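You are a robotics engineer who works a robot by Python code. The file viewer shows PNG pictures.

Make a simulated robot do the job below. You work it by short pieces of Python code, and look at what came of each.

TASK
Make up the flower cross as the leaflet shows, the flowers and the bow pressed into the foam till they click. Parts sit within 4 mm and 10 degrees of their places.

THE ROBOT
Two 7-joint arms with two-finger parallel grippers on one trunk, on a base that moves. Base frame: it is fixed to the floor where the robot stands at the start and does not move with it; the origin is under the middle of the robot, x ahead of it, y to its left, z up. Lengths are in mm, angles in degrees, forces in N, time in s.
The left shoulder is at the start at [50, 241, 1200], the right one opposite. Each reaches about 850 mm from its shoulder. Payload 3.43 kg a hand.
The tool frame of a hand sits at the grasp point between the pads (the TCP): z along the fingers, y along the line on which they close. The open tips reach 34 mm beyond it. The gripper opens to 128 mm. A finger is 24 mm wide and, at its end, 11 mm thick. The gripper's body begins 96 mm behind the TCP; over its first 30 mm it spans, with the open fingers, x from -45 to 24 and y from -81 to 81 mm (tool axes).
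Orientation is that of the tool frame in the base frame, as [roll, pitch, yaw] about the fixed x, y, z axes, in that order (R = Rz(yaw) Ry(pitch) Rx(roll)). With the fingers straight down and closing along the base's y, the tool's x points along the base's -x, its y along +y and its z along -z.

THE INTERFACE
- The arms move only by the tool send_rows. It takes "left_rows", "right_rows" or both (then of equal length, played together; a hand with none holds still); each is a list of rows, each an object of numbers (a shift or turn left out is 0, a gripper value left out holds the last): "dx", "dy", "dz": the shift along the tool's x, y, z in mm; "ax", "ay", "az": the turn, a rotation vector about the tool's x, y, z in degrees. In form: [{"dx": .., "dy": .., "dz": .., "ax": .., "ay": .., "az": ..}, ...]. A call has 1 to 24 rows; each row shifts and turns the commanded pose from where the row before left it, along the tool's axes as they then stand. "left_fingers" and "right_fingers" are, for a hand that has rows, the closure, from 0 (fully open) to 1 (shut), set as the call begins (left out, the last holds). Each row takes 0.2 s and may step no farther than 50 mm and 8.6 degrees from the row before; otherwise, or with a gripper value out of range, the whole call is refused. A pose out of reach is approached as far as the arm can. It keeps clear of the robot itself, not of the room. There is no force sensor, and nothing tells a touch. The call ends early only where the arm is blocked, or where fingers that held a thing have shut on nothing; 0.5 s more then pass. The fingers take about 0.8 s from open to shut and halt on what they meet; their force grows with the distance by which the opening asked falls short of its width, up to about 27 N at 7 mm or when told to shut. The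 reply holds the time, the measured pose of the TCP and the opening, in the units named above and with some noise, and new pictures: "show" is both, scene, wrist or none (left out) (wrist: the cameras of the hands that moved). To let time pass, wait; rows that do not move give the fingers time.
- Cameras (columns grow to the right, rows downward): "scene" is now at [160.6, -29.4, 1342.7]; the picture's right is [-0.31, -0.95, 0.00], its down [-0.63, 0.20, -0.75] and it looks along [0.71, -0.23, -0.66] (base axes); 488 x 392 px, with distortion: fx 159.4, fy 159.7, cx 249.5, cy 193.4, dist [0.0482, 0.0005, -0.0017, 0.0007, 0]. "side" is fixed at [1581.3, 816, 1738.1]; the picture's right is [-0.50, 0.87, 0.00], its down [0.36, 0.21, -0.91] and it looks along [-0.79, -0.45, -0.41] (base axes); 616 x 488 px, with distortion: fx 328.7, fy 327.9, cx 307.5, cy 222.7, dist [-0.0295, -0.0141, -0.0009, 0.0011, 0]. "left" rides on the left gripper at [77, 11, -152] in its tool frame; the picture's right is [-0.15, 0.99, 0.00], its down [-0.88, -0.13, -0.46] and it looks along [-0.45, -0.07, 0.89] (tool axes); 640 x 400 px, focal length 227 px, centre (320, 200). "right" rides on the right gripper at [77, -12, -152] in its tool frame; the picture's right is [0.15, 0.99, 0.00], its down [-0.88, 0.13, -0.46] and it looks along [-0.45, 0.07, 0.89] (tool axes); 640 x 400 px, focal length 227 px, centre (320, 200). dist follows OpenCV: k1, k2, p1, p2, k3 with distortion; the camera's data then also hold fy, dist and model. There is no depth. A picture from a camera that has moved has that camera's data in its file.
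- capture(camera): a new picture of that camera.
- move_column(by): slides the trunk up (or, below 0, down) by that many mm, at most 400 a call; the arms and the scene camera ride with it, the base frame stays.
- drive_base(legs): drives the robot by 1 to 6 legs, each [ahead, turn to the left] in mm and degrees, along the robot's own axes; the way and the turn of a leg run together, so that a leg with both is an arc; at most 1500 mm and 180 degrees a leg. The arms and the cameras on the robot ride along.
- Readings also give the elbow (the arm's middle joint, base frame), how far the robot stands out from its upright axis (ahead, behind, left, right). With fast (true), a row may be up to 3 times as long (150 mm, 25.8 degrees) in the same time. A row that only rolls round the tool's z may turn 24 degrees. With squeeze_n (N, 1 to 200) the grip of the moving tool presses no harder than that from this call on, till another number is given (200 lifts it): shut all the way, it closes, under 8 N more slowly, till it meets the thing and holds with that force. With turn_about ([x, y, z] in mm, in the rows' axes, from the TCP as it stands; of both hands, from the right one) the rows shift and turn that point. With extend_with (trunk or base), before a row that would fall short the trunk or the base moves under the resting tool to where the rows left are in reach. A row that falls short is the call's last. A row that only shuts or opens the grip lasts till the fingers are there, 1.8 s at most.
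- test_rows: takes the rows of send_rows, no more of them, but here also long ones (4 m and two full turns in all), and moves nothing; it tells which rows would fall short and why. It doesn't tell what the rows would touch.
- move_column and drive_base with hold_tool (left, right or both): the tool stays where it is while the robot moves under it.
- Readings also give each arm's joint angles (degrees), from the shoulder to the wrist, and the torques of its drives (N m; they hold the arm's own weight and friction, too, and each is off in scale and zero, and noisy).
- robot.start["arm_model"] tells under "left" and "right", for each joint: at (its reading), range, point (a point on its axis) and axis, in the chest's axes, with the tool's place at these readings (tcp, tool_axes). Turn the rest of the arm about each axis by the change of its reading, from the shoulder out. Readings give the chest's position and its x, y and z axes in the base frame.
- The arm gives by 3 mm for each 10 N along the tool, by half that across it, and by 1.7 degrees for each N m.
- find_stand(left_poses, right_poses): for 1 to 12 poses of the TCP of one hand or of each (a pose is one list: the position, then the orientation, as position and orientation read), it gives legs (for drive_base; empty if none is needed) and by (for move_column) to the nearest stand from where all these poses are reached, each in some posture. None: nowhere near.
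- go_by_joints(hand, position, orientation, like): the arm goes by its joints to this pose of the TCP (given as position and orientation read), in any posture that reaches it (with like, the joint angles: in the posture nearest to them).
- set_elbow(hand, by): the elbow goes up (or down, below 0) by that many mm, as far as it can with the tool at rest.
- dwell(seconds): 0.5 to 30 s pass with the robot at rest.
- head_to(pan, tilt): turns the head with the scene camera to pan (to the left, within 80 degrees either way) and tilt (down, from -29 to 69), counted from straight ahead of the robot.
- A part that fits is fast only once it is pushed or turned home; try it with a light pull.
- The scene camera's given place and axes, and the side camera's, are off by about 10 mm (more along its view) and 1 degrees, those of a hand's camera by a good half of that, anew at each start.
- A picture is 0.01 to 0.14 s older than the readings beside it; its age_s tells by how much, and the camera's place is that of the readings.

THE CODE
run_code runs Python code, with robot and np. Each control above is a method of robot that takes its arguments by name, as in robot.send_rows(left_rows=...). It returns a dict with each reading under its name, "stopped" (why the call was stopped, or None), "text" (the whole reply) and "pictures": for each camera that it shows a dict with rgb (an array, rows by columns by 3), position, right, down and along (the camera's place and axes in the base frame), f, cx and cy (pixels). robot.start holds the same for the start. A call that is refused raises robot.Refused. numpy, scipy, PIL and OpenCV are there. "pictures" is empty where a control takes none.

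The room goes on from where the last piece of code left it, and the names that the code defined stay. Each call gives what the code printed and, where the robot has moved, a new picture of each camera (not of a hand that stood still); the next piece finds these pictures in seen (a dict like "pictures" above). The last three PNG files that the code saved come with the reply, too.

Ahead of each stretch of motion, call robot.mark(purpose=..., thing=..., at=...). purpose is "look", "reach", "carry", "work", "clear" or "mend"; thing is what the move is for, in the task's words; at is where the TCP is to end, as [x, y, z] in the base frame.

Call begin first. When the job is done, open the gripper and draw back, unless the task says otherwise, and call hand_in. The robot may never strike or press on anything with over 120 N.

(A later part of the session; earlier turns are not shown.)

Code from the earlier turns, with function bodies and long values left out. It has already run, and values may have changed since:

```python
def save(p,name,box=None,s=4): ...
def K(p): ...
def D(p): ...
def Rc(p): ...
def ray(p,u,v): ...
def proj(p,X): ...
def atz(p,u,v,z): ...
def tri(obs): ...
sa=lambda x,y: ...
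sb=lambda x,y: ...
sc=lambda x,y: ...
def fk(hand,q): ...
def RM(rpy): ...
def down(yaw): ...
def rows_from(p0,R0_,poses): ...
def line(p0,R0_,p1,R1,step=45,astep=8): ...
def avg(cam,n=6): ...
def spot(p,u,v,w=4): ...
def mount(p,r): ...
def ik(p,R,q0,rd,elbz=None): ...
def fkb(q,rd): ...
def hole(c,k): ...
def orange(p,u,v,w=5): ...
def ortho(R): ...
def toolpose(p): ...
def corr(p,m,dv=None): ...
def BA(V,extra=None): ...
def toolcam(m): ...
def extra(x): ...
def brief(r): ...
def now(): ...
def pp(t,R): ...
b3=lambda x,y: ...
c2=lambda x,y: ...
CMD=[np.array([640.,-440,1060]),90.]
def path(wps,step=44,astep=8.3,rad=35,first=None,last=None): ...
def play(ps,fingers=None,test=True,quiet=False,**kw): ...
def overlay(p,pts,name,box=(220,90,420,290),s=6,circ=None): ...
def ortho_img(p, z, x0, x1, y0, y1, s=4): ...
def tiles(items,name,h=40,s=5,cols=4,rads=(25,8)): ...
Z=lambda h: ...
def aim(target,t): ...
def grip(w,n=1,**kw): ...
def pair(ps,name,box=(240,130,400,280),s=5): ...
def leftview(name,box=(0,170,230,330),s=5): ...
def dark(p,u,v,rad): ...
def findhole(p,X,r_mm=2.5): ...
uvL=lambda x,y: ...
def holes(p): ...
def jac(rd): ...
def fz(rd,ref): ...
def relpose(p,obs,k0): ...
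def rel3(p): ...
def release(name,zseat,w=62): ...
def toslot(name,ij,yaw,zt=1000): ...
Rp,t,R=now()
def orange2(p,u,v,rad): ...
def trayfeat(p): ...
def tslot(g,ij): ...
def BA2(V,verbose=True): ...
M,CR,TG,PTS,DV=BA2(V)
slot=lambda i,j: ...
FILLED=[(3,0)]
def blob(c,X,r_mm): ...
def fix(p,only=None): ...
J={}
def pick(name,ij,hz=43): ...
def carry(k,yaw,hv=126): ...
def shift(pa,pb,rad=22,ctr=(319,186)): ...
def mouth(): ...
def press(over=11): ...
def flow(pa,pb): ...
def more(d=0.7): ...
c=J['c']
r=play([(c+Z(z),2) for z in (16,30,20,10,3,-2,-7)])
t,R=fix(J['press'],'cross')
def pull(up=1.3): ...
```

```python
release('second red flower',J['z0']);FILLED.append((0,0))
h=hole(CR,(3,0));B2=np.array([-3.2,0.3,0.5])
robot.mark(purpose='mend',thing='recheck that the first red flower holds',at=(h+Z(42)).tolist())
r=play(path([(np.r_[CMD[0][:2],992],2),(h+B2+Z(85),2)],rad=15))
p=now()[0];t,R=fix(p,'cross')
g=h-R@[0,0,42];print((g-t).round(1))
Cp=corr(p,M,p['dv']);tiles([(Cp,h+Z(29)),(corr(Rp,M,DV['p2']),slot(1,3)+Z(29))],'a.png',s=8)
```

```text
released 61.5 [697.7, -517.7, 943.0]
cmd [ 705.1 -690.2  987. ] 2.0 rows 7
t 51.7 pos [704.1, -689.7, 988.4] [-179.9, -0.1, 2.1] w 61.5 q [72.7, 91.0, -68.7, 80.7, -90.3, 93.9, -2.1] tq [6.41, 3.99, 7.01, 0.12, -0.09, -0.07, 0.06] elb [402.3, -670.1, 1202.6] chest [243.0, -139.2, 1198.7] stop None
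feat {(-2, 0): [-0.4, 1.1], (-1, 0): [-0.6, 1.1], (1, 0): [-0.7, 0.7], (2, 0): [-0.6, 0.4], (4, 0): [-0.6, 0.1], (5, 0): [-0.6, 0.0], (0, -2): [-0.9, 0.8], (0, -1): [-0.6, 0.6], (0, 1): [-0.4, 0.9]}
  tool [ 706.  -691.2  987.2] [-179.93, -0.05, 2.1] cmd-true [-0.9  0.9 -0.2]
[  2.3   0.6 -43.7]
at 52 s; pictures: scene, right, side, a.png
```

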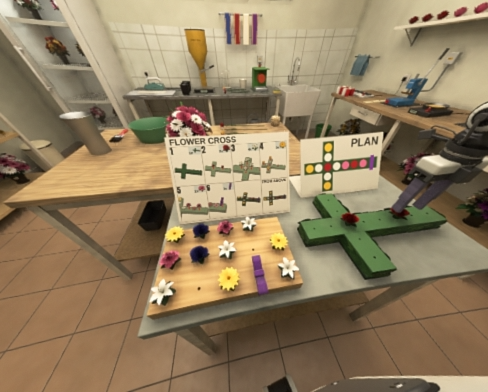

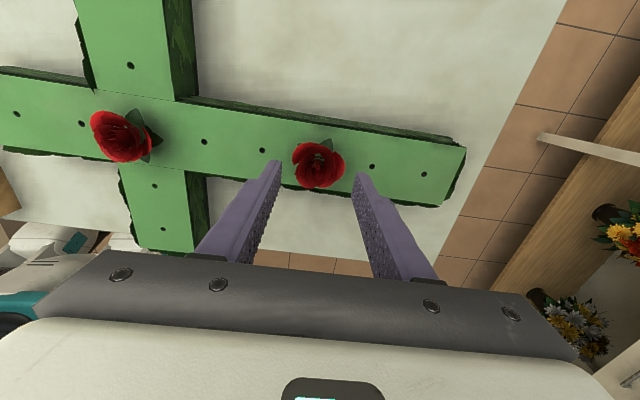

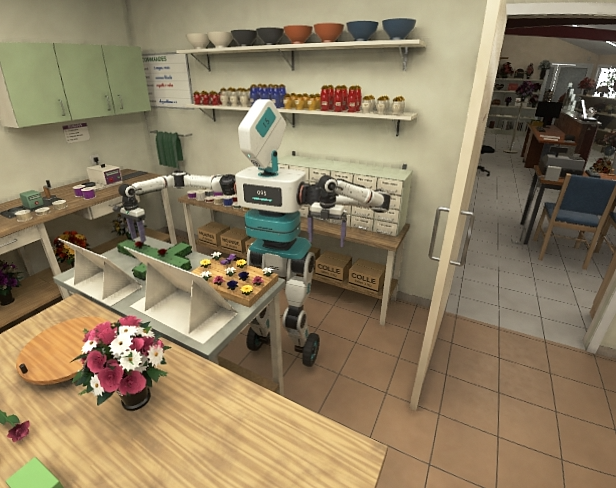

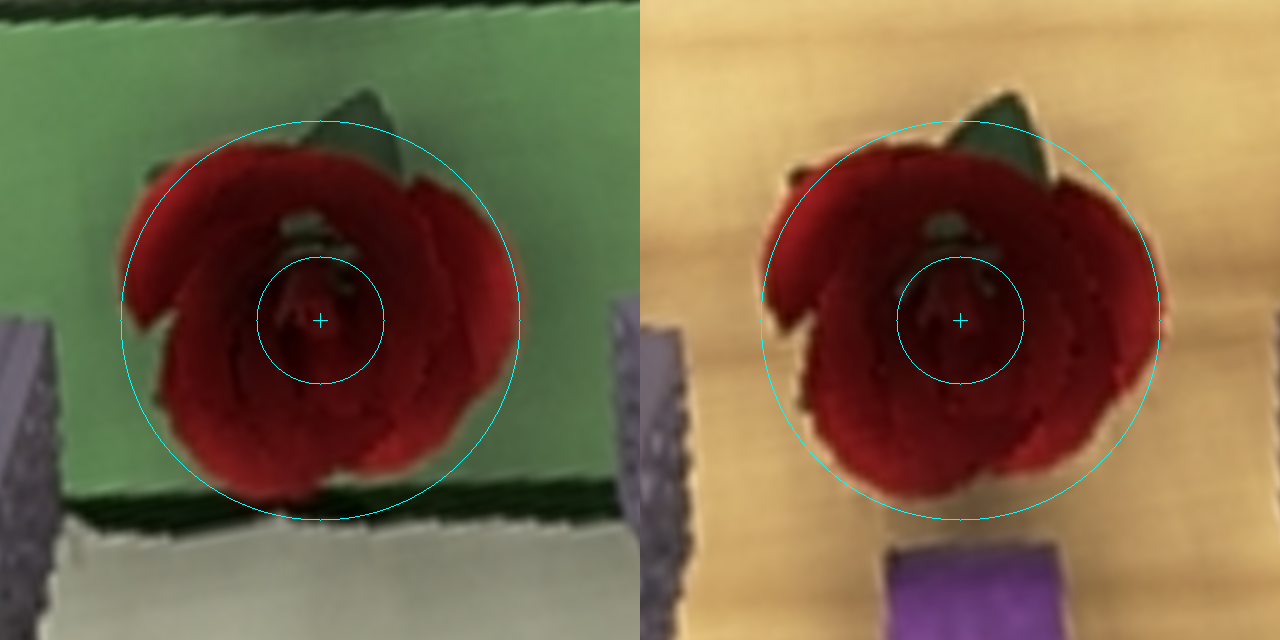

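```python
r=play(path([(aim(g,t),2)]));ref=r['right_joint torques']
pa=now()[0];t,R=fix(pa,'cross');off=R.T@(h-t);print('off',off.round(2))
assert abs(off[1])<1.0
c=CMD[0]+R@[0,off[1],0]
r=play([(c,2)],fingers=0,squeeze_n=27,test=False)
J.update(name='first red flower',k=(3,0),c=c,ref=ref,off=off)
r=play([(c+Z(-3),2),(c+Z(-6),2)],test=False);J['zs']=r['right_position'][2];print('F',fz(r,ref))
J['press']=now()[0];t,R=fix(J['press'],'cross');J['rel']=R.T@(h-t);print(J['rel'])
pull()
```

```text
cmd [ 707.4 -689.7  943.3] 2.0 rows 2
t 52.6 pos [706.8, -689.0, 944.6] [180.0, -0.1, 2.0] w 61.5 q [68.2, 90.3, -72.1, 80.2, -89.2, 86.2, -2.0] tq [6.4, 5.53, 6.88, -0.09, 0.03, -0.07, 0.06] elb [410.4, -665.4, 1202.1] chest [243.0, -139.3, 1198.8] stop None
feat {(1, 0): [-1.3, -0.3], (2, 0): [-1.3, -0.2], (4, 0): [-1.2, 0.4], (5, 0): [-1.1, 0.5], (0, -1): [-0.8, -0.7], (0, 1): [-1.4, -0.6]}
  tool [ 709.3 -690.4  943.3] [179.95, -0.04, 2.06] cmd-true [-1.9  0.7  0. ]
off [-1.05  0.07 41.75]
cmd [ 707.4 -689.7  943.3] 2.0 rows 1
t 53.7 pos [706.7, -689.2, 944.6] [180.0, -0.1, 2.0] w 48.7 q [68.2, 90.4, -72.1, 80.2, -89.2, 86.1, -2.1] tq [6.8, 5.0, 7.03, -0.29, 0.06, 0.03, 0.02] elb [405.4, -668.6, 1196.7] chest [243.1, -139.3, 1198.7] stop None
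cmd [ 707.4 -689.7  937.3] 2.0 rows 2
t 54.4 pos [706.7, -689.2, 944.6] [180.0, -0.1, 2.0] w 48.7 q [68.0, 90.2, -72.0, 79.8, -89.1, 86.0, -2.2] tq [3.26, 2.89, 3.94, -0.34, -0.05, -0.81, 0.01] elb [409.4, -669.6, 1196.9] chest [241.9, -138.0, 1199.9] stop None
F 10.6
feat {(1, 0): [-1.2, -0.4], (2, 0): [-1.2, -0.2], (4, 0): [-1.2, 0.2], (5, 0): [-1.1, 0.4], (0, -1): [-0.8, -0.8], (0, 1): [-1.4, -0.7]}
  tool [ 709.1 -690.5  943.2] [-179.99, -0.12, 2.01] cmd-true [-1.7  0.8 -5.9]
[-0.92284399 -0.02586507 41.67195236]
cmd [ 707.4 -689.7  945.2] 2.0 rows 4
t 55.3 pos [706.8, -689.2, 944.6] [-179.9, 0.0, 2.0] w 48.7 q [68.0, 90.3, -71.8, 80.1, -89.2, 86.3, -2.1] tq [8.4, 4.98, 8.91, -0.81, -0.24, -0.5, -0.01] elb [409.4, -669.6, 1196.9] chest [243.5, -138.5, 1199.1] stop None
feat {(1, 0): [-1.3, -0.3], (2, 0): [-1.3, -0.1], (4, 0): [-1.3, 0.2], (5, 0): [-1.1, 0.5], (0, -1): [-0.8, -0.7], (0, 1): [-1.4, -0.6]}
  tool [ 709.2 -690.6  943.2] [-179.96, 0.02, 2.06] cmd-true [-1.8  0.8  2. ]
PULL F -5.5 rise [-0.01  0.  ] hole in tool [-0.91 -0.03 41.67] flow [0.35 0.68]
at 55 s; pictures: scene, right, side
```

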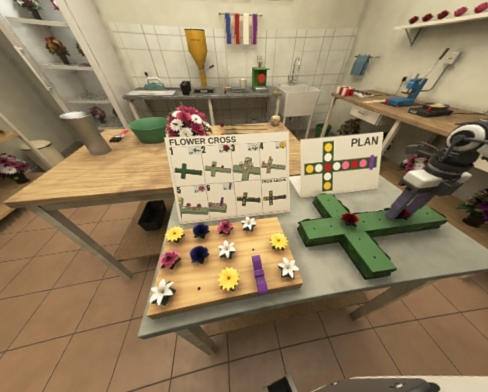

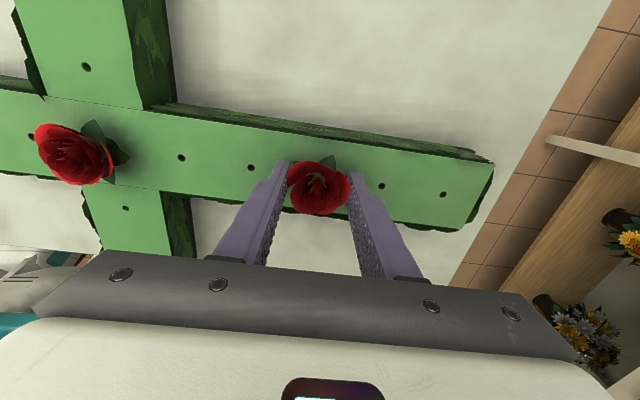

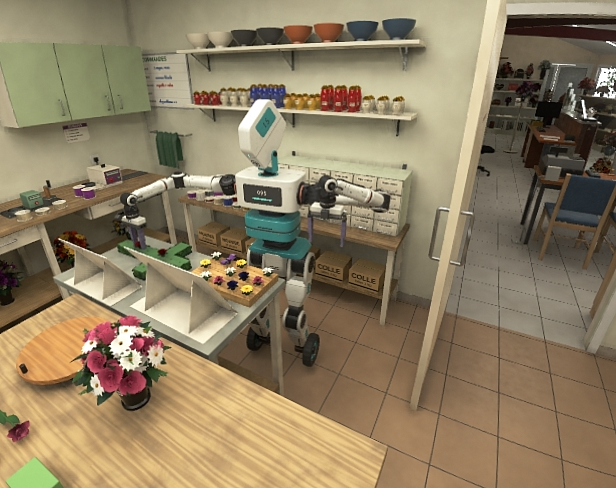

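```python
p=now()[0]
release('first red flower',943.0,63)
t,R=fix(p,'cross');print('just before release',R.T@(h-t))
assert abs((R.T@(h-t))[2]-41.67)<.4
BI=np.array([-2.3,0.3,0.])
r=toslot('first white flower',(0,4),2)
p=now()[0];t,R=fix(p)
Cp=corr(p,M,p['dv']);tiles([(Cp,slot(0,4)+Z(29)),(Cp,slot(1,4)+Z(29))],'a.png',s=6)
```

```text
released 62.6 [708.1, -689.4, 943.8]
feat {(1, 0): [-1.3, -0.3], (2, 0): [-1.3, -0.1], (4, 0): [-1.3, 0.2], (5, 0): [-1.1, 0.5], (0, -1): [-0.8, -0.7], (0, 1): [-1.4, -0.6]}
  tool [ 709.2 -690.6  943.2] [-179.96, 0.02, 2.06] cmd-true [-1.8  0.8 -0.2]
just before release [-0.91002754 -0.0319112  41.66737685]
cmd [ 578.1 -268.7  990. ] 2.0 rows 13
t 59.1 pos [579.0, -267.7, 991.5] [179.9, 0.0, 2.0] w 62.6 q [78.7, 52.2, -70.7, 136.2, -87.4, 102.2, 91.2] tq [9.63, 1.03, 5.88, -0.46, 0.02, -0.05, -0.02] elb [576.9, -561.2, 1165.3] chest [243.2, -139.1, 1197.2] stop None
feat {'T01': [-0.3, 1.2], 'T13': [-0.1, -0.2], (-2, 0): [-0.7, -0.1], (-1, 0): [-0.7, -0.1], (0, -2): [-0.5, 0.4], (0, -1): [-0.5, 0.6], 'Y1': [-0.2, 0.4], 'Y2': [-0.2, -0.4]}
  tool [ 580.3 -268.6  991.5] [179.79, -0.06, 2.08] cmd-true [-2.1 -0.1 -1.5]
at 59 s; pictures: scene, right, side, a.png
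```

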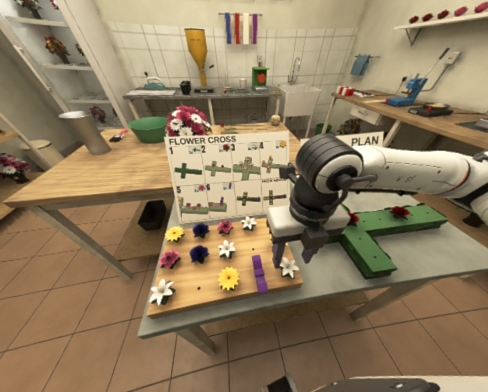

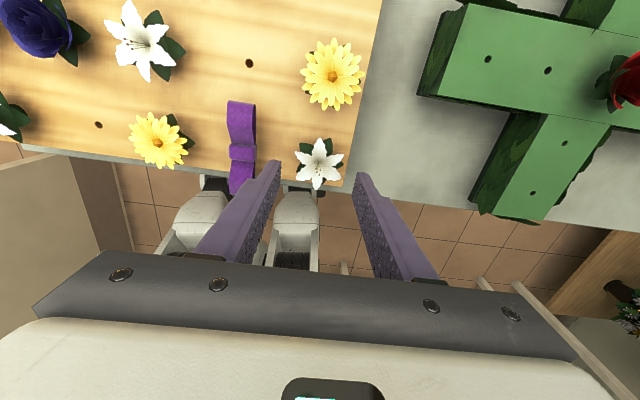

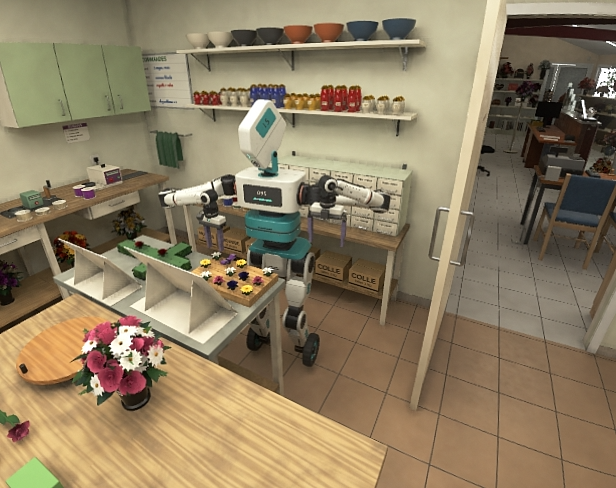

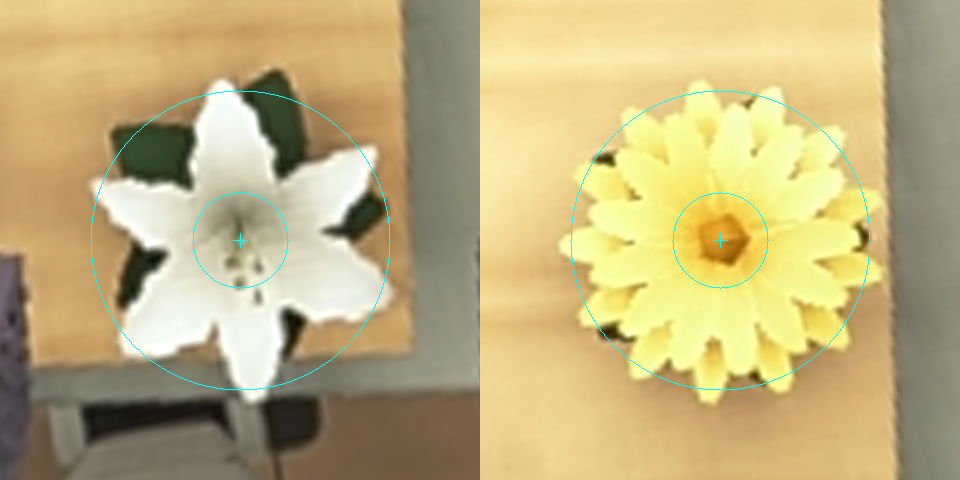

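```python
pick('first white flower',(0,4))
pair([J['open'],J['grip']],'a.png',box=(270,135,370,235),s=7)
assert 44<J['w']<54
J['off'][1]=0
carry((0,-1),2)
pair([J['grip'],J['hover']],'b.png',box=(270,135,370,235),s=7)
```

```text
feat {'T01': [-0.3, 1.2], 'T13': [-0.1, -0.2], (-2, 0): [-0.7, -0.1], (-1, 0): [-0.7, -0.2], (0, -2): [-0.5, 0.4], (0, -1): [-0.5, 0.7], 'Y1': [-0.2, 0.4], 'Y2': [-0.2, -0.4]}
  tool [ 580.3 -268.6  991.5] [179.79, -0.06, 2.08] cmd-true [-2.1 -0.1 -1.5]
t 61.2 pos [579.3, -269.8, 933.1] [-179.8, 0.1, 2.0] w 48.7 q [70.8, 53.6, -76.2, 136.3, -99.1, 96.8, 88.9] tq [9.83, 1.43, 5.66, 0.71, -0.02, 0.04, 0.03] elb [565.8, -567.7, 1138.9] chest [243.2, -139.1, 1197.2] stop None
feat {'T01': [-0.8, 1.4], 'T13': [-0.3, -0.1], (-2, 0): [-0.4, -1.0], (-1, 0): [-0.4, -1.5], (0, -2): [-0.7, -1.5], 'Y1': [-0.7, 0.7], 'Y2': [-0.6, -0.4]}
  tool [ 580.9 -269.6  933. ] [180.0, -0.08, 2.1] cmd-true [-2.7  0.7  0.6]
in hand [-0.53 -0.67 40.9 ]
cmd [ 641.9 -518.1 1027.5] 2.0 rows 10
t 63.7 pos [642.2, -519.0, 1027.1] [-179.8, 0.1, 2.0] w 48.7 q [78.9, 93.5, -66.6, 117.9, -83.5, 100.5, 33.3] tq [6.06, 1.83, 6.59, -0.48, -0.09, 0.02, 0.06] elb [391.1, -674.2, 1203.6] chest [243.2, -139.6, 1199.9] stop None
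feat {(-2, 0): [-2.0, 0.4], (-1, 0): [-2.1, 0.3], (1, 0): [-1.8, 0.2], (2, 0): [-1.9, 0.1], (4, 0): [-1.7, 0.1], (5, 0): [-1.6, 0.2], (0, -1): [-2.0, 0.2], (0, 1): [-1.9, 0.3]}
  tool [ 644.5 -519.3 1027.8] [-179.93, -0.01, 2.05] cmd-true [-2.6  1.2 -0.3]
at 64 s; pictures: scene, right, side, a.png, b.png
```

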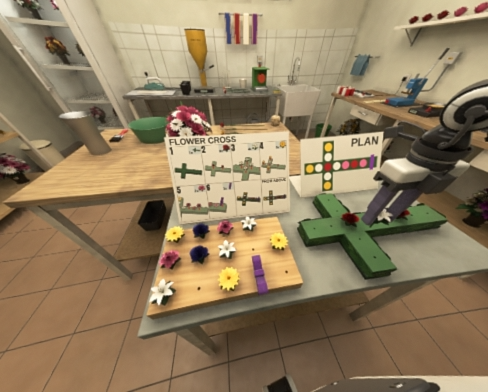

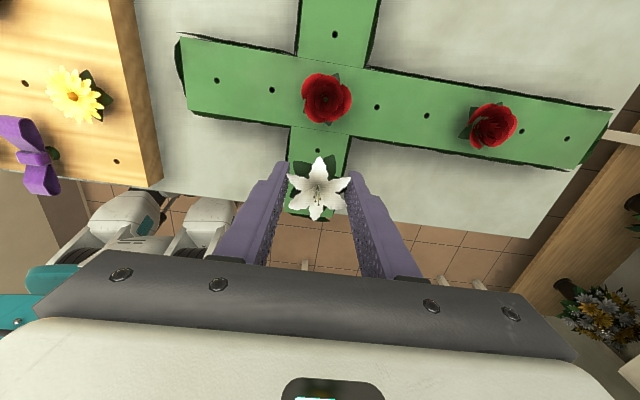

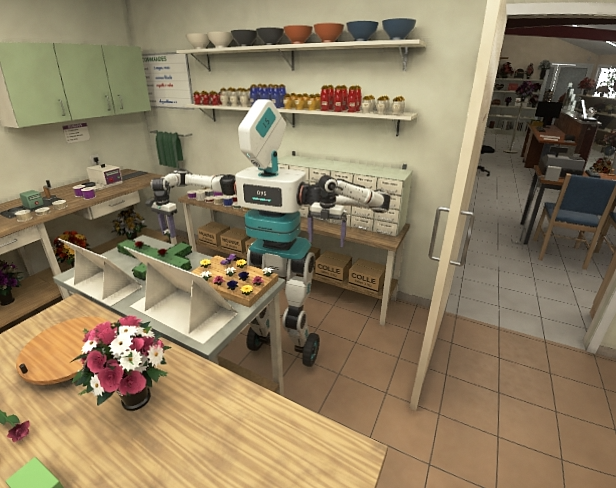

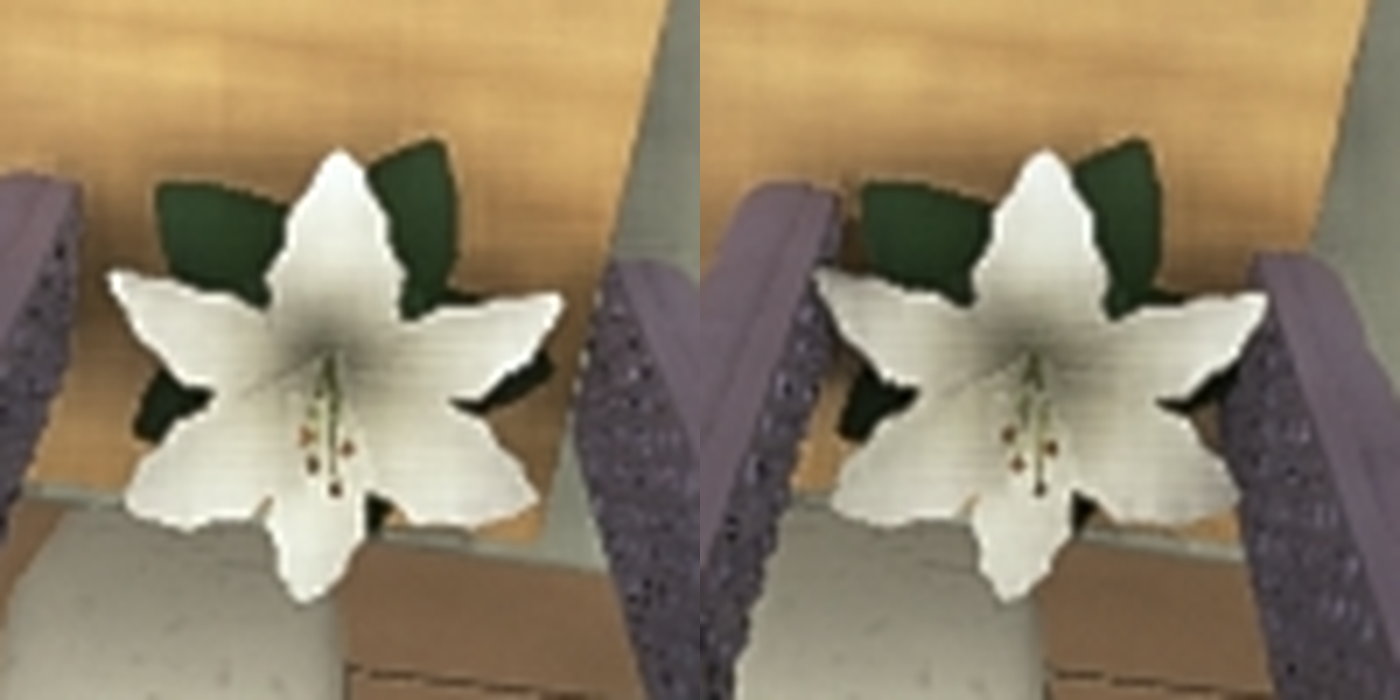

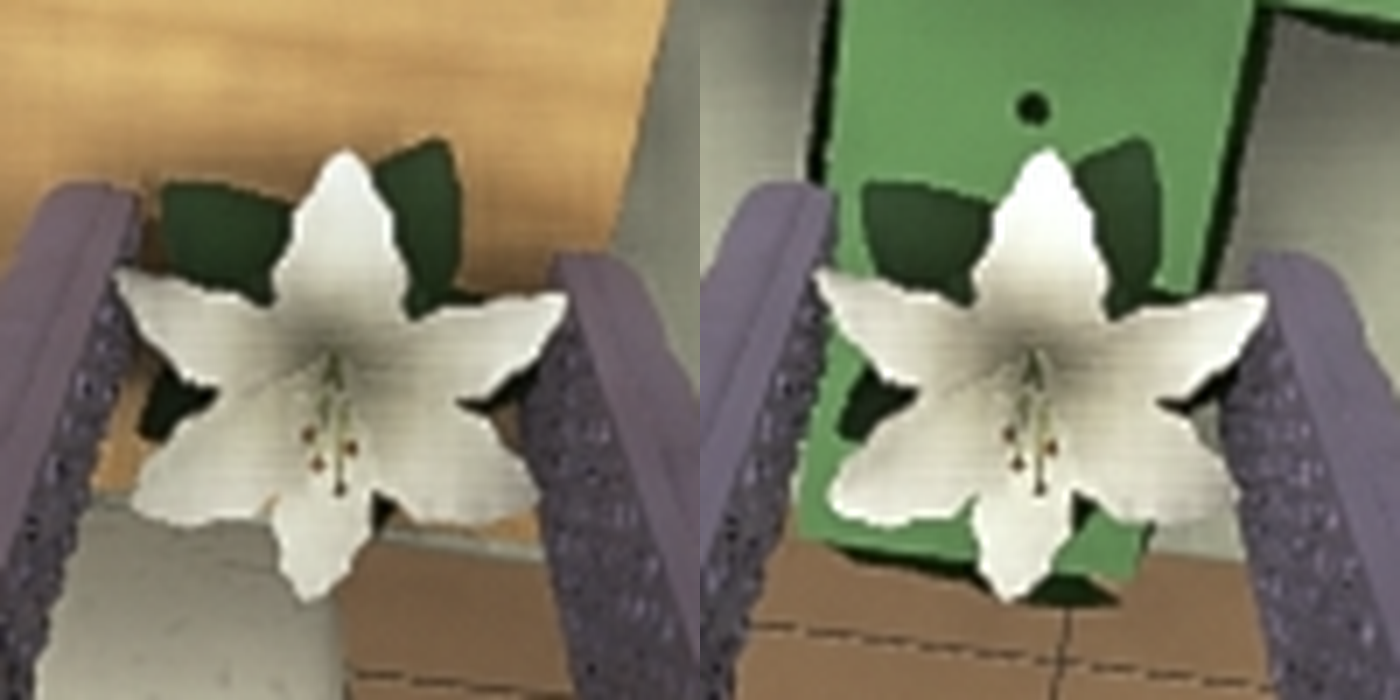

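```python
def pull(up=1.4):
    c=J['c'];y=CMD[1];h=hole(CR,J['k']);z=c[2]+np.clip(J['rel'][2]-J['off'][2],-.7,.7);J['z0']=z
    robot.mark(purpose='work',thing='light pull on the '+J['name'],at=[float(h[0]),float(h[1]),float(z+up)])
    r=play([(np.r_[c[:2],z+d],y) for d in (-2.5,0.3,up,up)],test=False)
    J['pull']=now()[0];t,R=fix(J['pull'],'cross');rel=R.T@(h-t);J['rise']=(rel[2]-J['rel'][2],r['right_position'][2]-J['zs']);J['F']=fz(r,J['ref'])
    print('PULL F',J['F'],'rise',np.round(J['rise'],2),'hole in tool',rel.round(2),'flow',flow(J['press'],J['pull']))
LOG=[]
def place():
    mouth();press(7)
    pair([J['hover'],J['press']],'a.png',box=(270,135,370,235),s=6)
    assert abs(J['rel'][2]-J['off'][2])<1.3,'not at depth'
    pull();LOG.append(dict(J))
place()
```

```text
cmd [ 642.1 -517.3  971.1] 2.0 rows 3
t 64.7 pos [641.6, -517.8, 973.4] [-179.8, 0.1, 2.0] w 48.7 q [72.8, 94.5, -71.8, 119.4, -88.3, 90.3, 33.3] tq [5.79, 3.29, 6.64, -0.12, -0.08, -0.05, 0.07] elb [386.6, -674.8, 1204.4] chest [243.2, -139.7, 1199.9] stop None
feat {(-2, 0): [-1.7, 0.6], (-1, 0): [-1.6, 0.3], (1, 0): [-1.3, -0.6], (2, 0): [-1.2, -1.0], (5, 0): [-0.7, -2.2], (0, 1): [-1.0, -0.0]}
  tool [ 645.1 -517.4  972.3] [-179.98, 0.03, 2.05] cmd-true [-2.9  0.1 -1.1]
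err at mouth [ 0.3  1.1 29.8]
cmd [ 641.8 -518.3  934.3] 2.0 rows 7
t 66.1 pos [642.9, -516.9, 941.9] [-179.7, 0.0, 2.0] w 48.7 q [69.3, 94.6, -74.6, 118.9, -91.0, 84.4, 32.8] tq [1.81, 2.22, 2.18, -0.21, -0.32, -0.22, 0.06] elb [385.2, -676.7, 1209.0] chest [241.3, -138.1, 1198.9] stop None
F 14.8 z reading - expected 0.6
feat {(-2, 0): [-0.0, 0.1], (-1, 0): [-0.1, -0.3], (1, 0): [-0.0, -1.2], (2, 0): [-0.0, -1.6], (0, -2): [-0.8, -0.8], (0, 1): [0.5, -0.8]}
  tool [ 644.6 -518.5  942.3] [-179.81, -0.17, 2.02] cmd-true [-2.7  0.2 -8. ]
hole in tool [-0.46  0.06 40.72] expected [-0.53  0.   40.9 ]
cmd [ 641.8 -518.3  942.5] 2.0 rows 4
t 67.0 pos [643.0, -516.9, 941.9] [-179.7, 0.0, 2.0] w 48.7 q [69.3, 94.7, -74.3, 119.2, -90.8, 84.7, 32.9] tq [5.71, 5.24, 7.08, -0.47, -0.51, 0.44, 0.03] elb [386.3, -673.3, 1203.4] chest [242.4, -138.5, 1198.7] stop None
feat {(-2, 0): [-1.4, -0.4], (-1, 0): [-1.4, -0.6], (1, 0): [-1.3, -1.2], (2, 0): [-1.3, -1.3], (0, -2): [-1.9, -1.0]}
  tool [ 644.7 -518.6  942.3] [-179.73, -0.08, 2.03] cmd-true [-2.8  0.2  0.2]
PULL F -1.5 rise [0.03 0.  ] hole in tool [-0.49  0.04 40.75] flow [0.33 0.67]
at 67 s; pictures: scene, right, side, a.png
```

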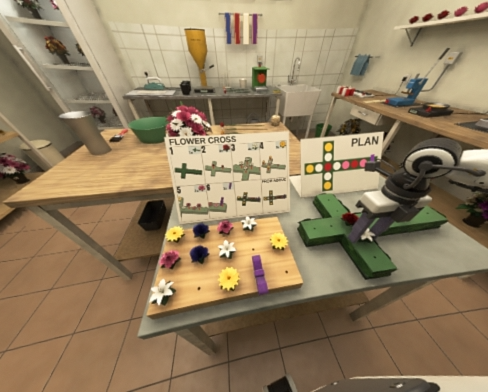

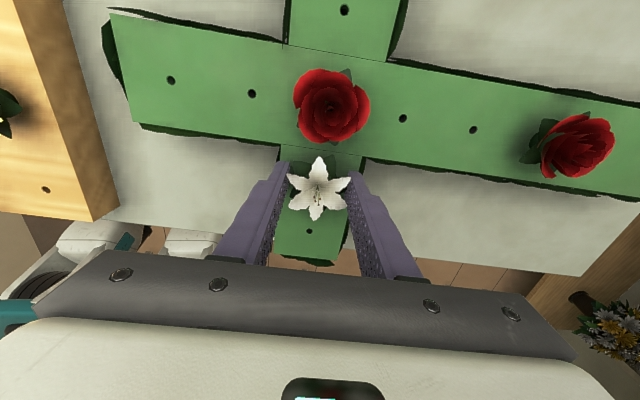

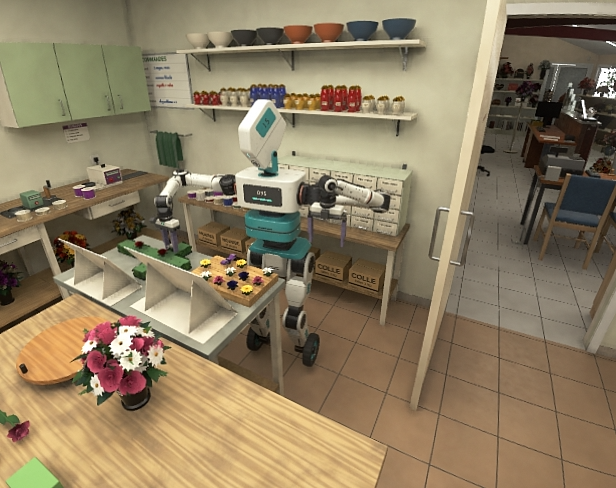

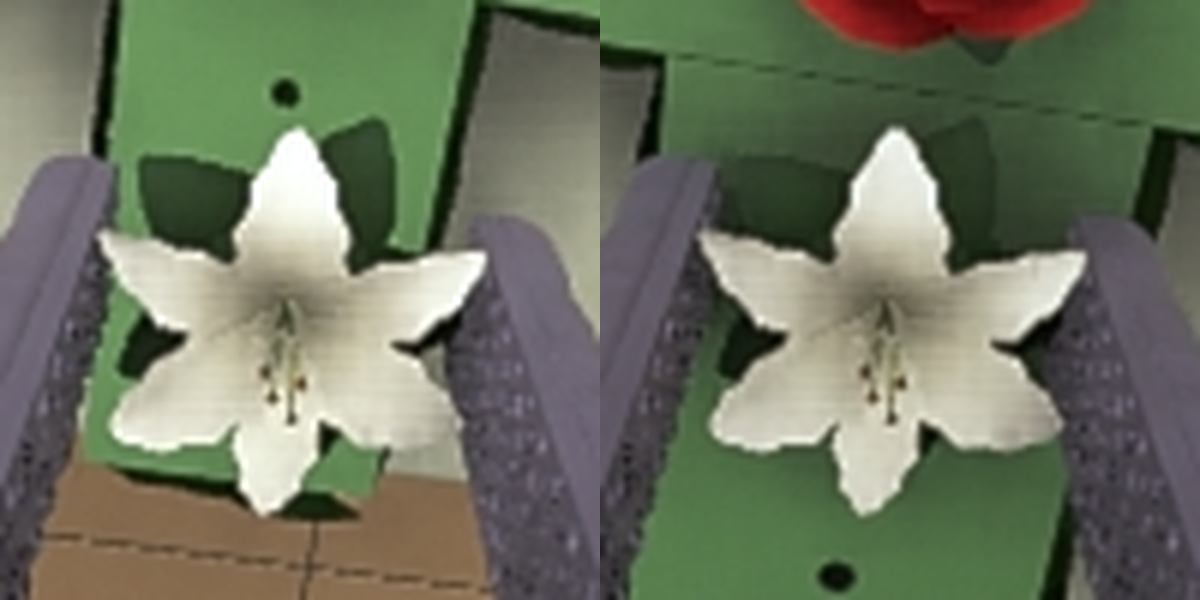

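```python
def more(d=0.8):
    h=hole(CR,J['k']);q=CMD[0]+Z(d);r=play([(q,CMD[1]),(q,CMD[1])],test=False)
    J['pull']=now()[0];t,R=fix(J['pull'],'cross');rel=R.T@(h-t);J['rise']=(rel[2]-J['rel'][2],r['right_position'][2]-J['zs']);J['F']=fz(r,J['ref'])
    print('PULL F',J['F'],'rise',np.round(J['rise'],2),'hole in tool',rel.round(2),'flow',flow(J['press'],J['pull']))
def held(): return abs(J['rise'][0])<.35 and abs(J['rise'][1])<.45
def letgo(w=63):
    assert held(),'came loose'
    p=now()[0];fl=flow(J['pull'],p);assert fl[0]<.6,fl
    release(J['name'],J['z0'],w);FILLED.append(J['k'])
more()
letgo()
r=toslot('second white flower',(2,3),2)
p=now()[0];t,R=fix(p)
Cp=corr(p,M,p['dv']);tiles([(Cp,slot(2,3)+Z(29)),(Cp,slot(2,2)+Z(29))],'a.png',s=5)
```

```text
cmd [ 641.8 -518.3  943.3] 2.0 rows 2
t 67.5 pos [643.0, -516.9, 941.9] [-179.7, -0.1, 2.0] w 48.7 q [69.3, 94.7, -74.4, 119.2, -90.8, 84.6, 32.9] tq [5.98, 4.91, 7.1, -0.75, -0.48, 0.61, 0.0] elb [386.3, -673.1, 1206.2] chest [242.4, -138.4, 1198.9] stop None
feat {(-2, 0): [-1.4, -0.4], (-1, 0): [-1.4, -0.7], (1, 0): [-1.3, -1.2], (2, 0): [-1.3, -1.4], (0, -2): [-2.0, -1.0]}
  tool [ 644.6 -518.6  942.3] [-179.71, -0.1, 2.03] cmd-true [-2.8  0.3  1. ]
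PULL F -1.8 rise [0.03 0.  ] hole in tool [-0.49  0.03 40.75] flow [0.44 1.03]
released 62.7 [643.0, -517.4, 942.0]
cmd [ 731.5 -187.2  990. ] 2.0 rows 11
t 71.0 pos [731.0, -185.0, 990.1] [179.8, 0.0, 2.1] w 62.7 q [82.0, 31.3, -74.4, 96.1, -95.8, 102.1, 71.5] tq [14.74, 0.51, 7.37, 0.73, -0.11, -0.06, 0.04] elb [627.1, -460.8, 1165.1] chest [242.2, -138.6, 1198.7] stop None
feat {'T13': [-1.4, -0.3], (-2, 0): [-1.1, -0.3], (-1, 0): [-1.2, -0.8], (0, 1): [-0.6, -0.5], 'Y3': [-1.2, 0.9]}
  tool [ 733.9 -186.1  989.5] [179.8, 0.02, 2.01] cmd-true [-2.4 -1.1  0.5]
at 71 s; pictures: scene, right, side, a.png
```

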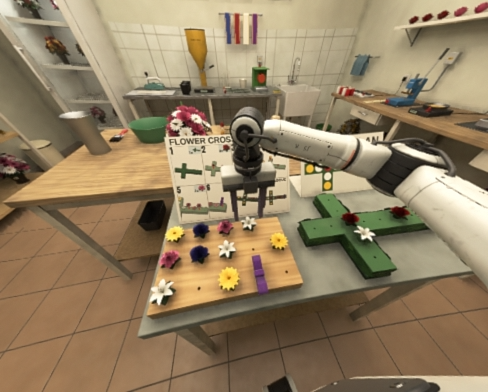

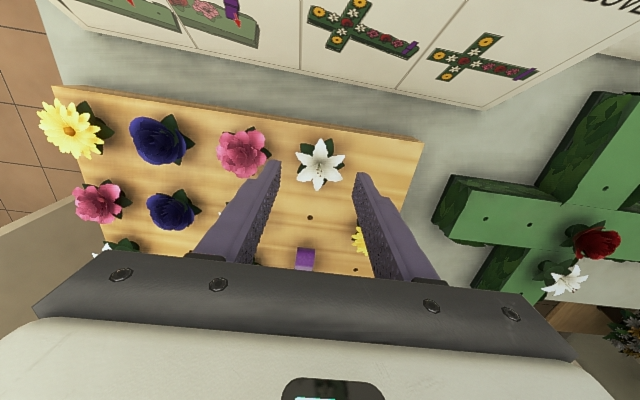

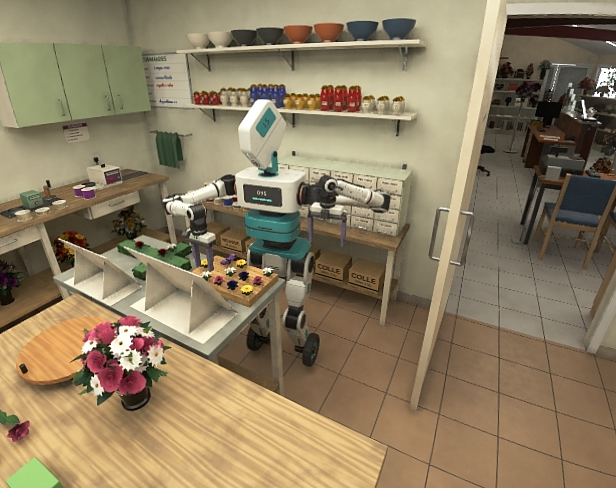

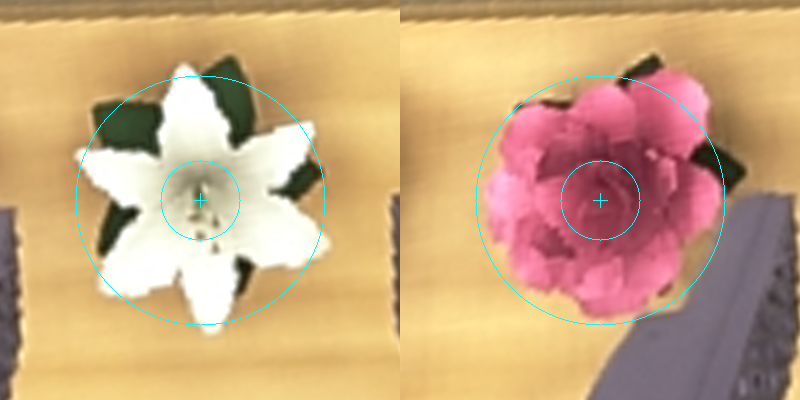

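```python
save(p,'c.png',(290,0,560,110),6)
pick('second white flower',(2,3),hz=43.5)
assert 44<J['w']<54
J['off'][1]=0
carry((0,1),2)
pair([LOG[0]['grip'],J['grip'],J['hover']],'b.png',box=(270,135,370,235),s=5)
```

```text
feat {'T13': [-1.4, -0.3], (-2, 0): [-1.1, -0.3], (-1, 0): [-1.2, -0.8], (0, 1): [-0.6, -0.5], 'Y3': [-1.1, 1.0]}
  tool [ 733.9 -186.1  989.5] [179.8, 0.02, 2.02] cmd-true [-2.4 -1.1  0.5]
t 73.1 pos [732.6, -187.0, 935.2] [179.9, -0.1, 2.1] w 48.5 q [76.8, 32.2, -77.3, 96.4, -100.6, 96.7, 70.6] tq [14.53, 0.35, 7.06, 0.88, -0.04, 0.02, 0.01] elb [623.6, -467.8, 1139.7] chest [242.2, -138.6, 1198.7] stop None
feat {'T13': [-1.6, -0.8], (-2, 0): [-1.2, -1.0], (-1, 0): [-1.5, -1.2]}
  tool [ 734.3 -188.4  935.9] [-179.99, -0.11, 1.97] cmd-true [-2.9 -0.1  0.2]
in hand [-0.56 -0.87 43.82]
cmd [ 758.  -514.1 1027.5] 2.0 rows 11
t 75.9 pos [757.8, -511.3, 1026.7] [179.9, 0.0, 2.1] w 48.5 q [83.8, 73.3, -70.8, 92.5, -91.3, 103.3, 26.9] tq [11.09, 0.68, 6.88, 0.3, -0.1, 0.12, 0.07] elb [490.8, -636.8, 1194.9] chest [242.5, -138.2, 1200.1] stop None
feat {(-2, 0): [-1.1, 0.4], (2, 0): [-0.8, -0.1], (4, 0): [-0.7, -0.2], (5, 0): [-0.7, -0.2], (0, -2): [-1.1, -0.0], (0, 1): [-0.7, 0.2], (0, 2): [-0.7, 0.0]}
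  tool [ 759.6 -512.7 1028. ] [179.95, -0.07, 1.98] cmd-true [-1.6 -1.4 -0.4]
at 76 s; pictures: scene, right, side, c.png, b.png
```

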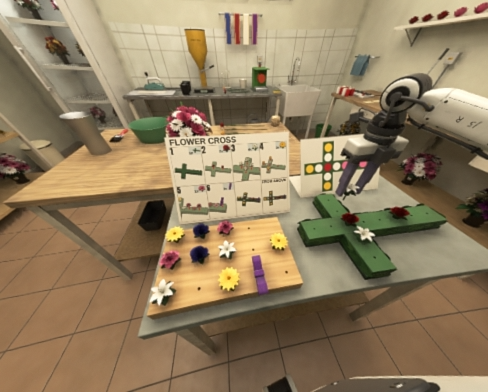

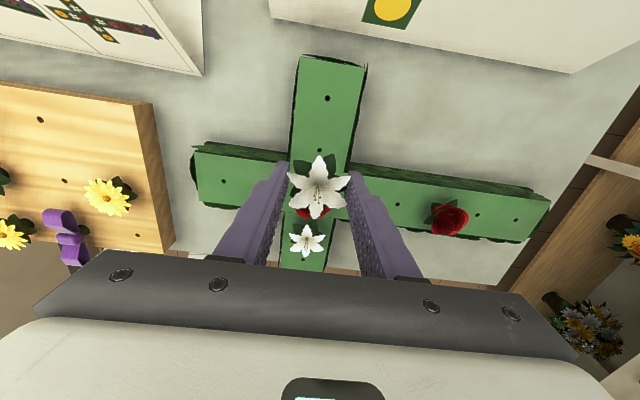

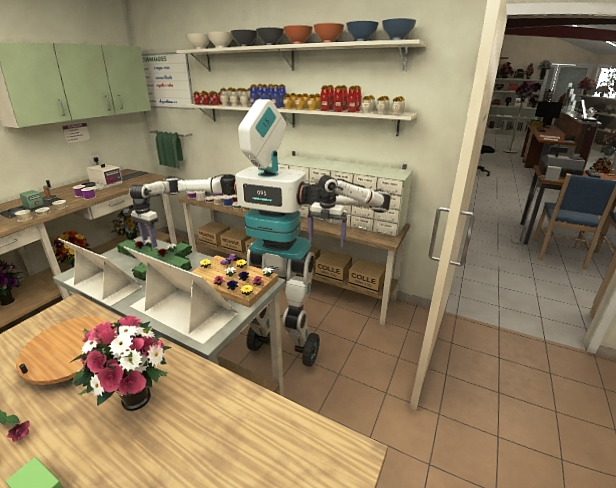

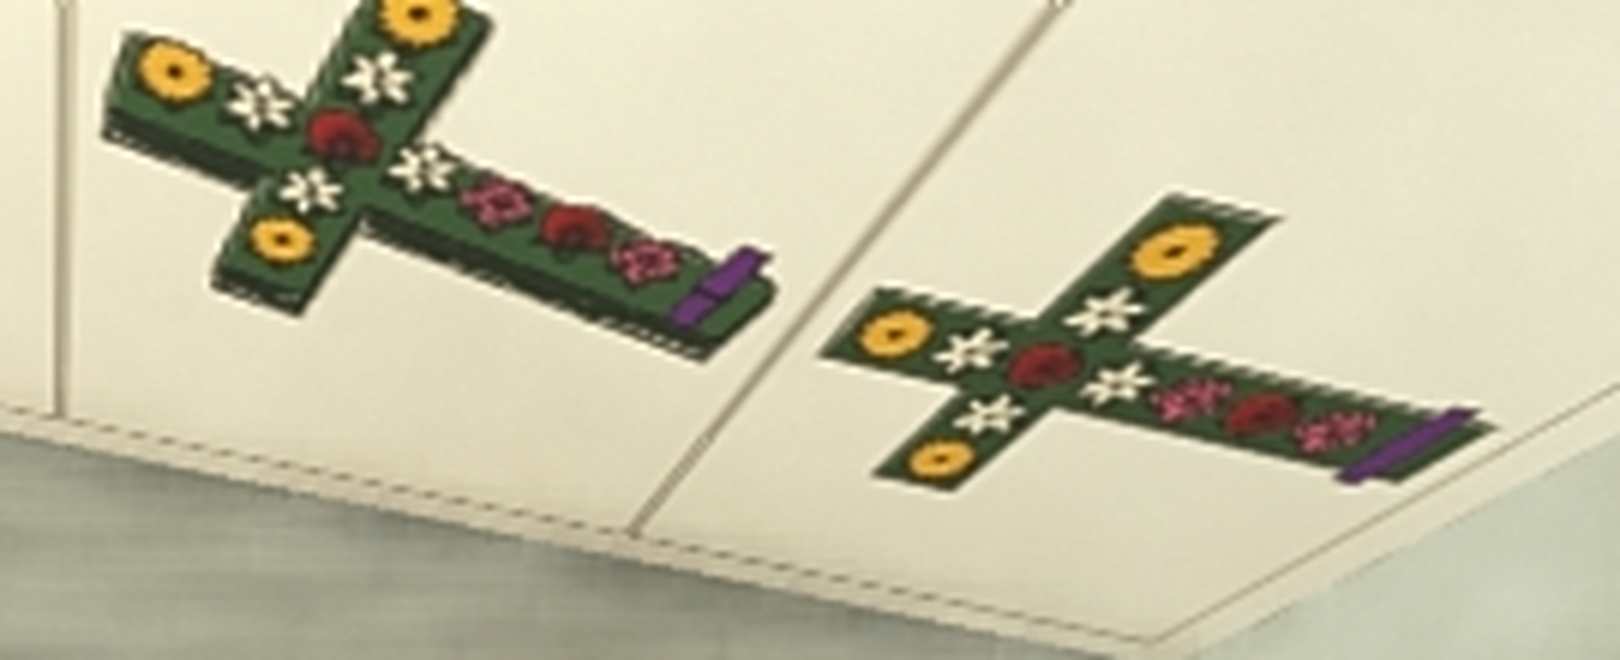

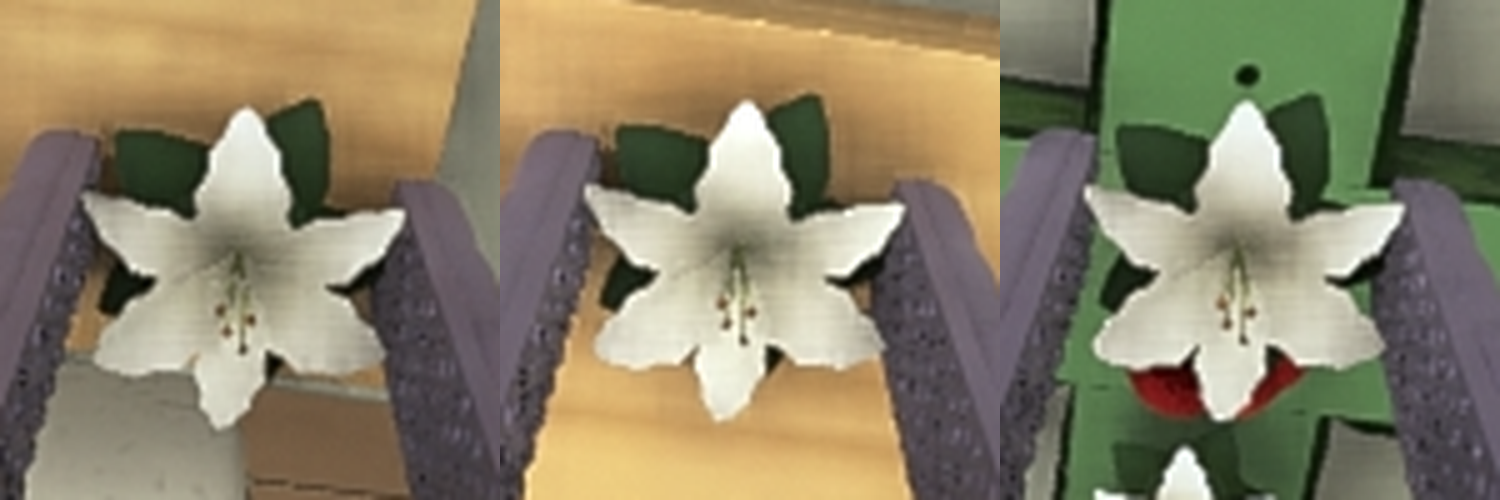

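```python
def pull(up=1.5):
    c=J['c'];y=CMD[1];h=hole(CR,J['k']);z=(J['zs']+c[2]+np.clip(J['rel'][2]-J['off'][2],-.7,.7))/2;J['z0']=z
    robot.mark(purpose='work',thing='light pull on the '+J['name'],at=[float(h[0]),float(h[1]),float(z+up)])
    r=play([(np.r_[c[:2],z+d],y) for d in (-2.5,0.3,up,up)],test=False)
    J['pull']=now()[0];t,R=fix(J['pull'],'cross');rel=R.T@(h-t);J['rise']=(rel[2]-J['rel'][2],r['right_position'][2]-J['zs']);J['F']=fz(r,J['ref'])
    print('PULL F',J['F'],'rise',np.round(J['rise'],2),'hole in tool',rel.round(2),'flow',flow(J['press'],J['pull']))
place()
```

```text
cmd [ 759.2 -515.7  973.9] 2.0 rows 3
t 76.8 pos [757.7, -515.1, 974.8] [179.9, -0.1, 2.1] w 48.5 q [77.7, 74.4, -73.0, 93.1, -93.0, 95.3, 26.2] tq [10.4, 2.6, 7.33, 0.37, -0.01, -0.05, 0.02] elb [483.1, -640.2, 1185.8] chest [242.6, -138.4, 1200.1] stop None
feat {(-2, 0): [-3.1, 0.7], (2, 0): [-2.8, -1.1], (4, 0): [-2.7, -1.9], (5, 0): [-2.4, -2.3], (0, 2): [-2.2, -0.0]}
  tool [ 761.  -515.8  974.6] [179.94, -0.01, 2.01] cmd-true [-1.9  0.1 -0.7]
err at mouth [ 0.2 -1.5 29.3]
cmd [ 759.  -514.3  937.6] 2.0 rows 7
t 78.5 pos [760.1, -513.6, 944.6] [-180.0, -0.1, 2.0] w 48.5 q [76.0, 74.5, -76.6, 93.0, -93.7, 89.9, 26.3] tq [5.77, 0.75, 4.06, 0.18, -0.05, -0.73, 0.04] elb [485.4, -638.3, 1180.9] chest [242.3, -138.0, 1201.1] stop None
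F 11.4 z reading - expected -0.0
feat {(-2, 0): [-3.3, 2.0], (2, 0): [-2.8, -0.3], (4, 0): [-2.4, -0.9], (5, 0): [-2.2, -1.2], (0, 2): [-2.0, 1.0]}
  tool [ 760.4 -514.3  944.4] [-179.99, -0.11, 1.97] cmd-true [-1.4  0.1 -6.7]
hole in tool [-0.22  0.07 42.83] expected [-0.56  0.   43.82]
cmd [ 759.  -514.3  945.8] 2.0 rows 4
t 79.4 pos [760.2, -513.7, 944.6] [-180.0, 0.0, 2.1] w 48.5 q [76.1, 74.5, -76.5, 93.1, -93.6, 90.2, 26.4] tq [11.49, 2.33, 8.54, 0.15, -0.25, -0.58, -0.02] elb [485.4, -638.3, 1180.9] chest [242.8, -138.0, 1200.6] stop None
feat {(-2, 0): [-1.8, -0.7], (2, 0): [-1.9, -1.5], (4, 0): [-1.7, -1.2], (5, 0): [-1.6, -1.0], (0, 2): [-1.6, -1.3]}
  tool [ 760.6 -514.4  944.4] [-179.94, 0.08, 1.98] cmd-true [-1.6  0.2  1.4]
PULL F -3.1 rise [-0.  0.] hole in tool [-0.23  0.02 42.83] flow [0.38 0.61]
at 79 s; pictures: scene, right, side, a.png
```

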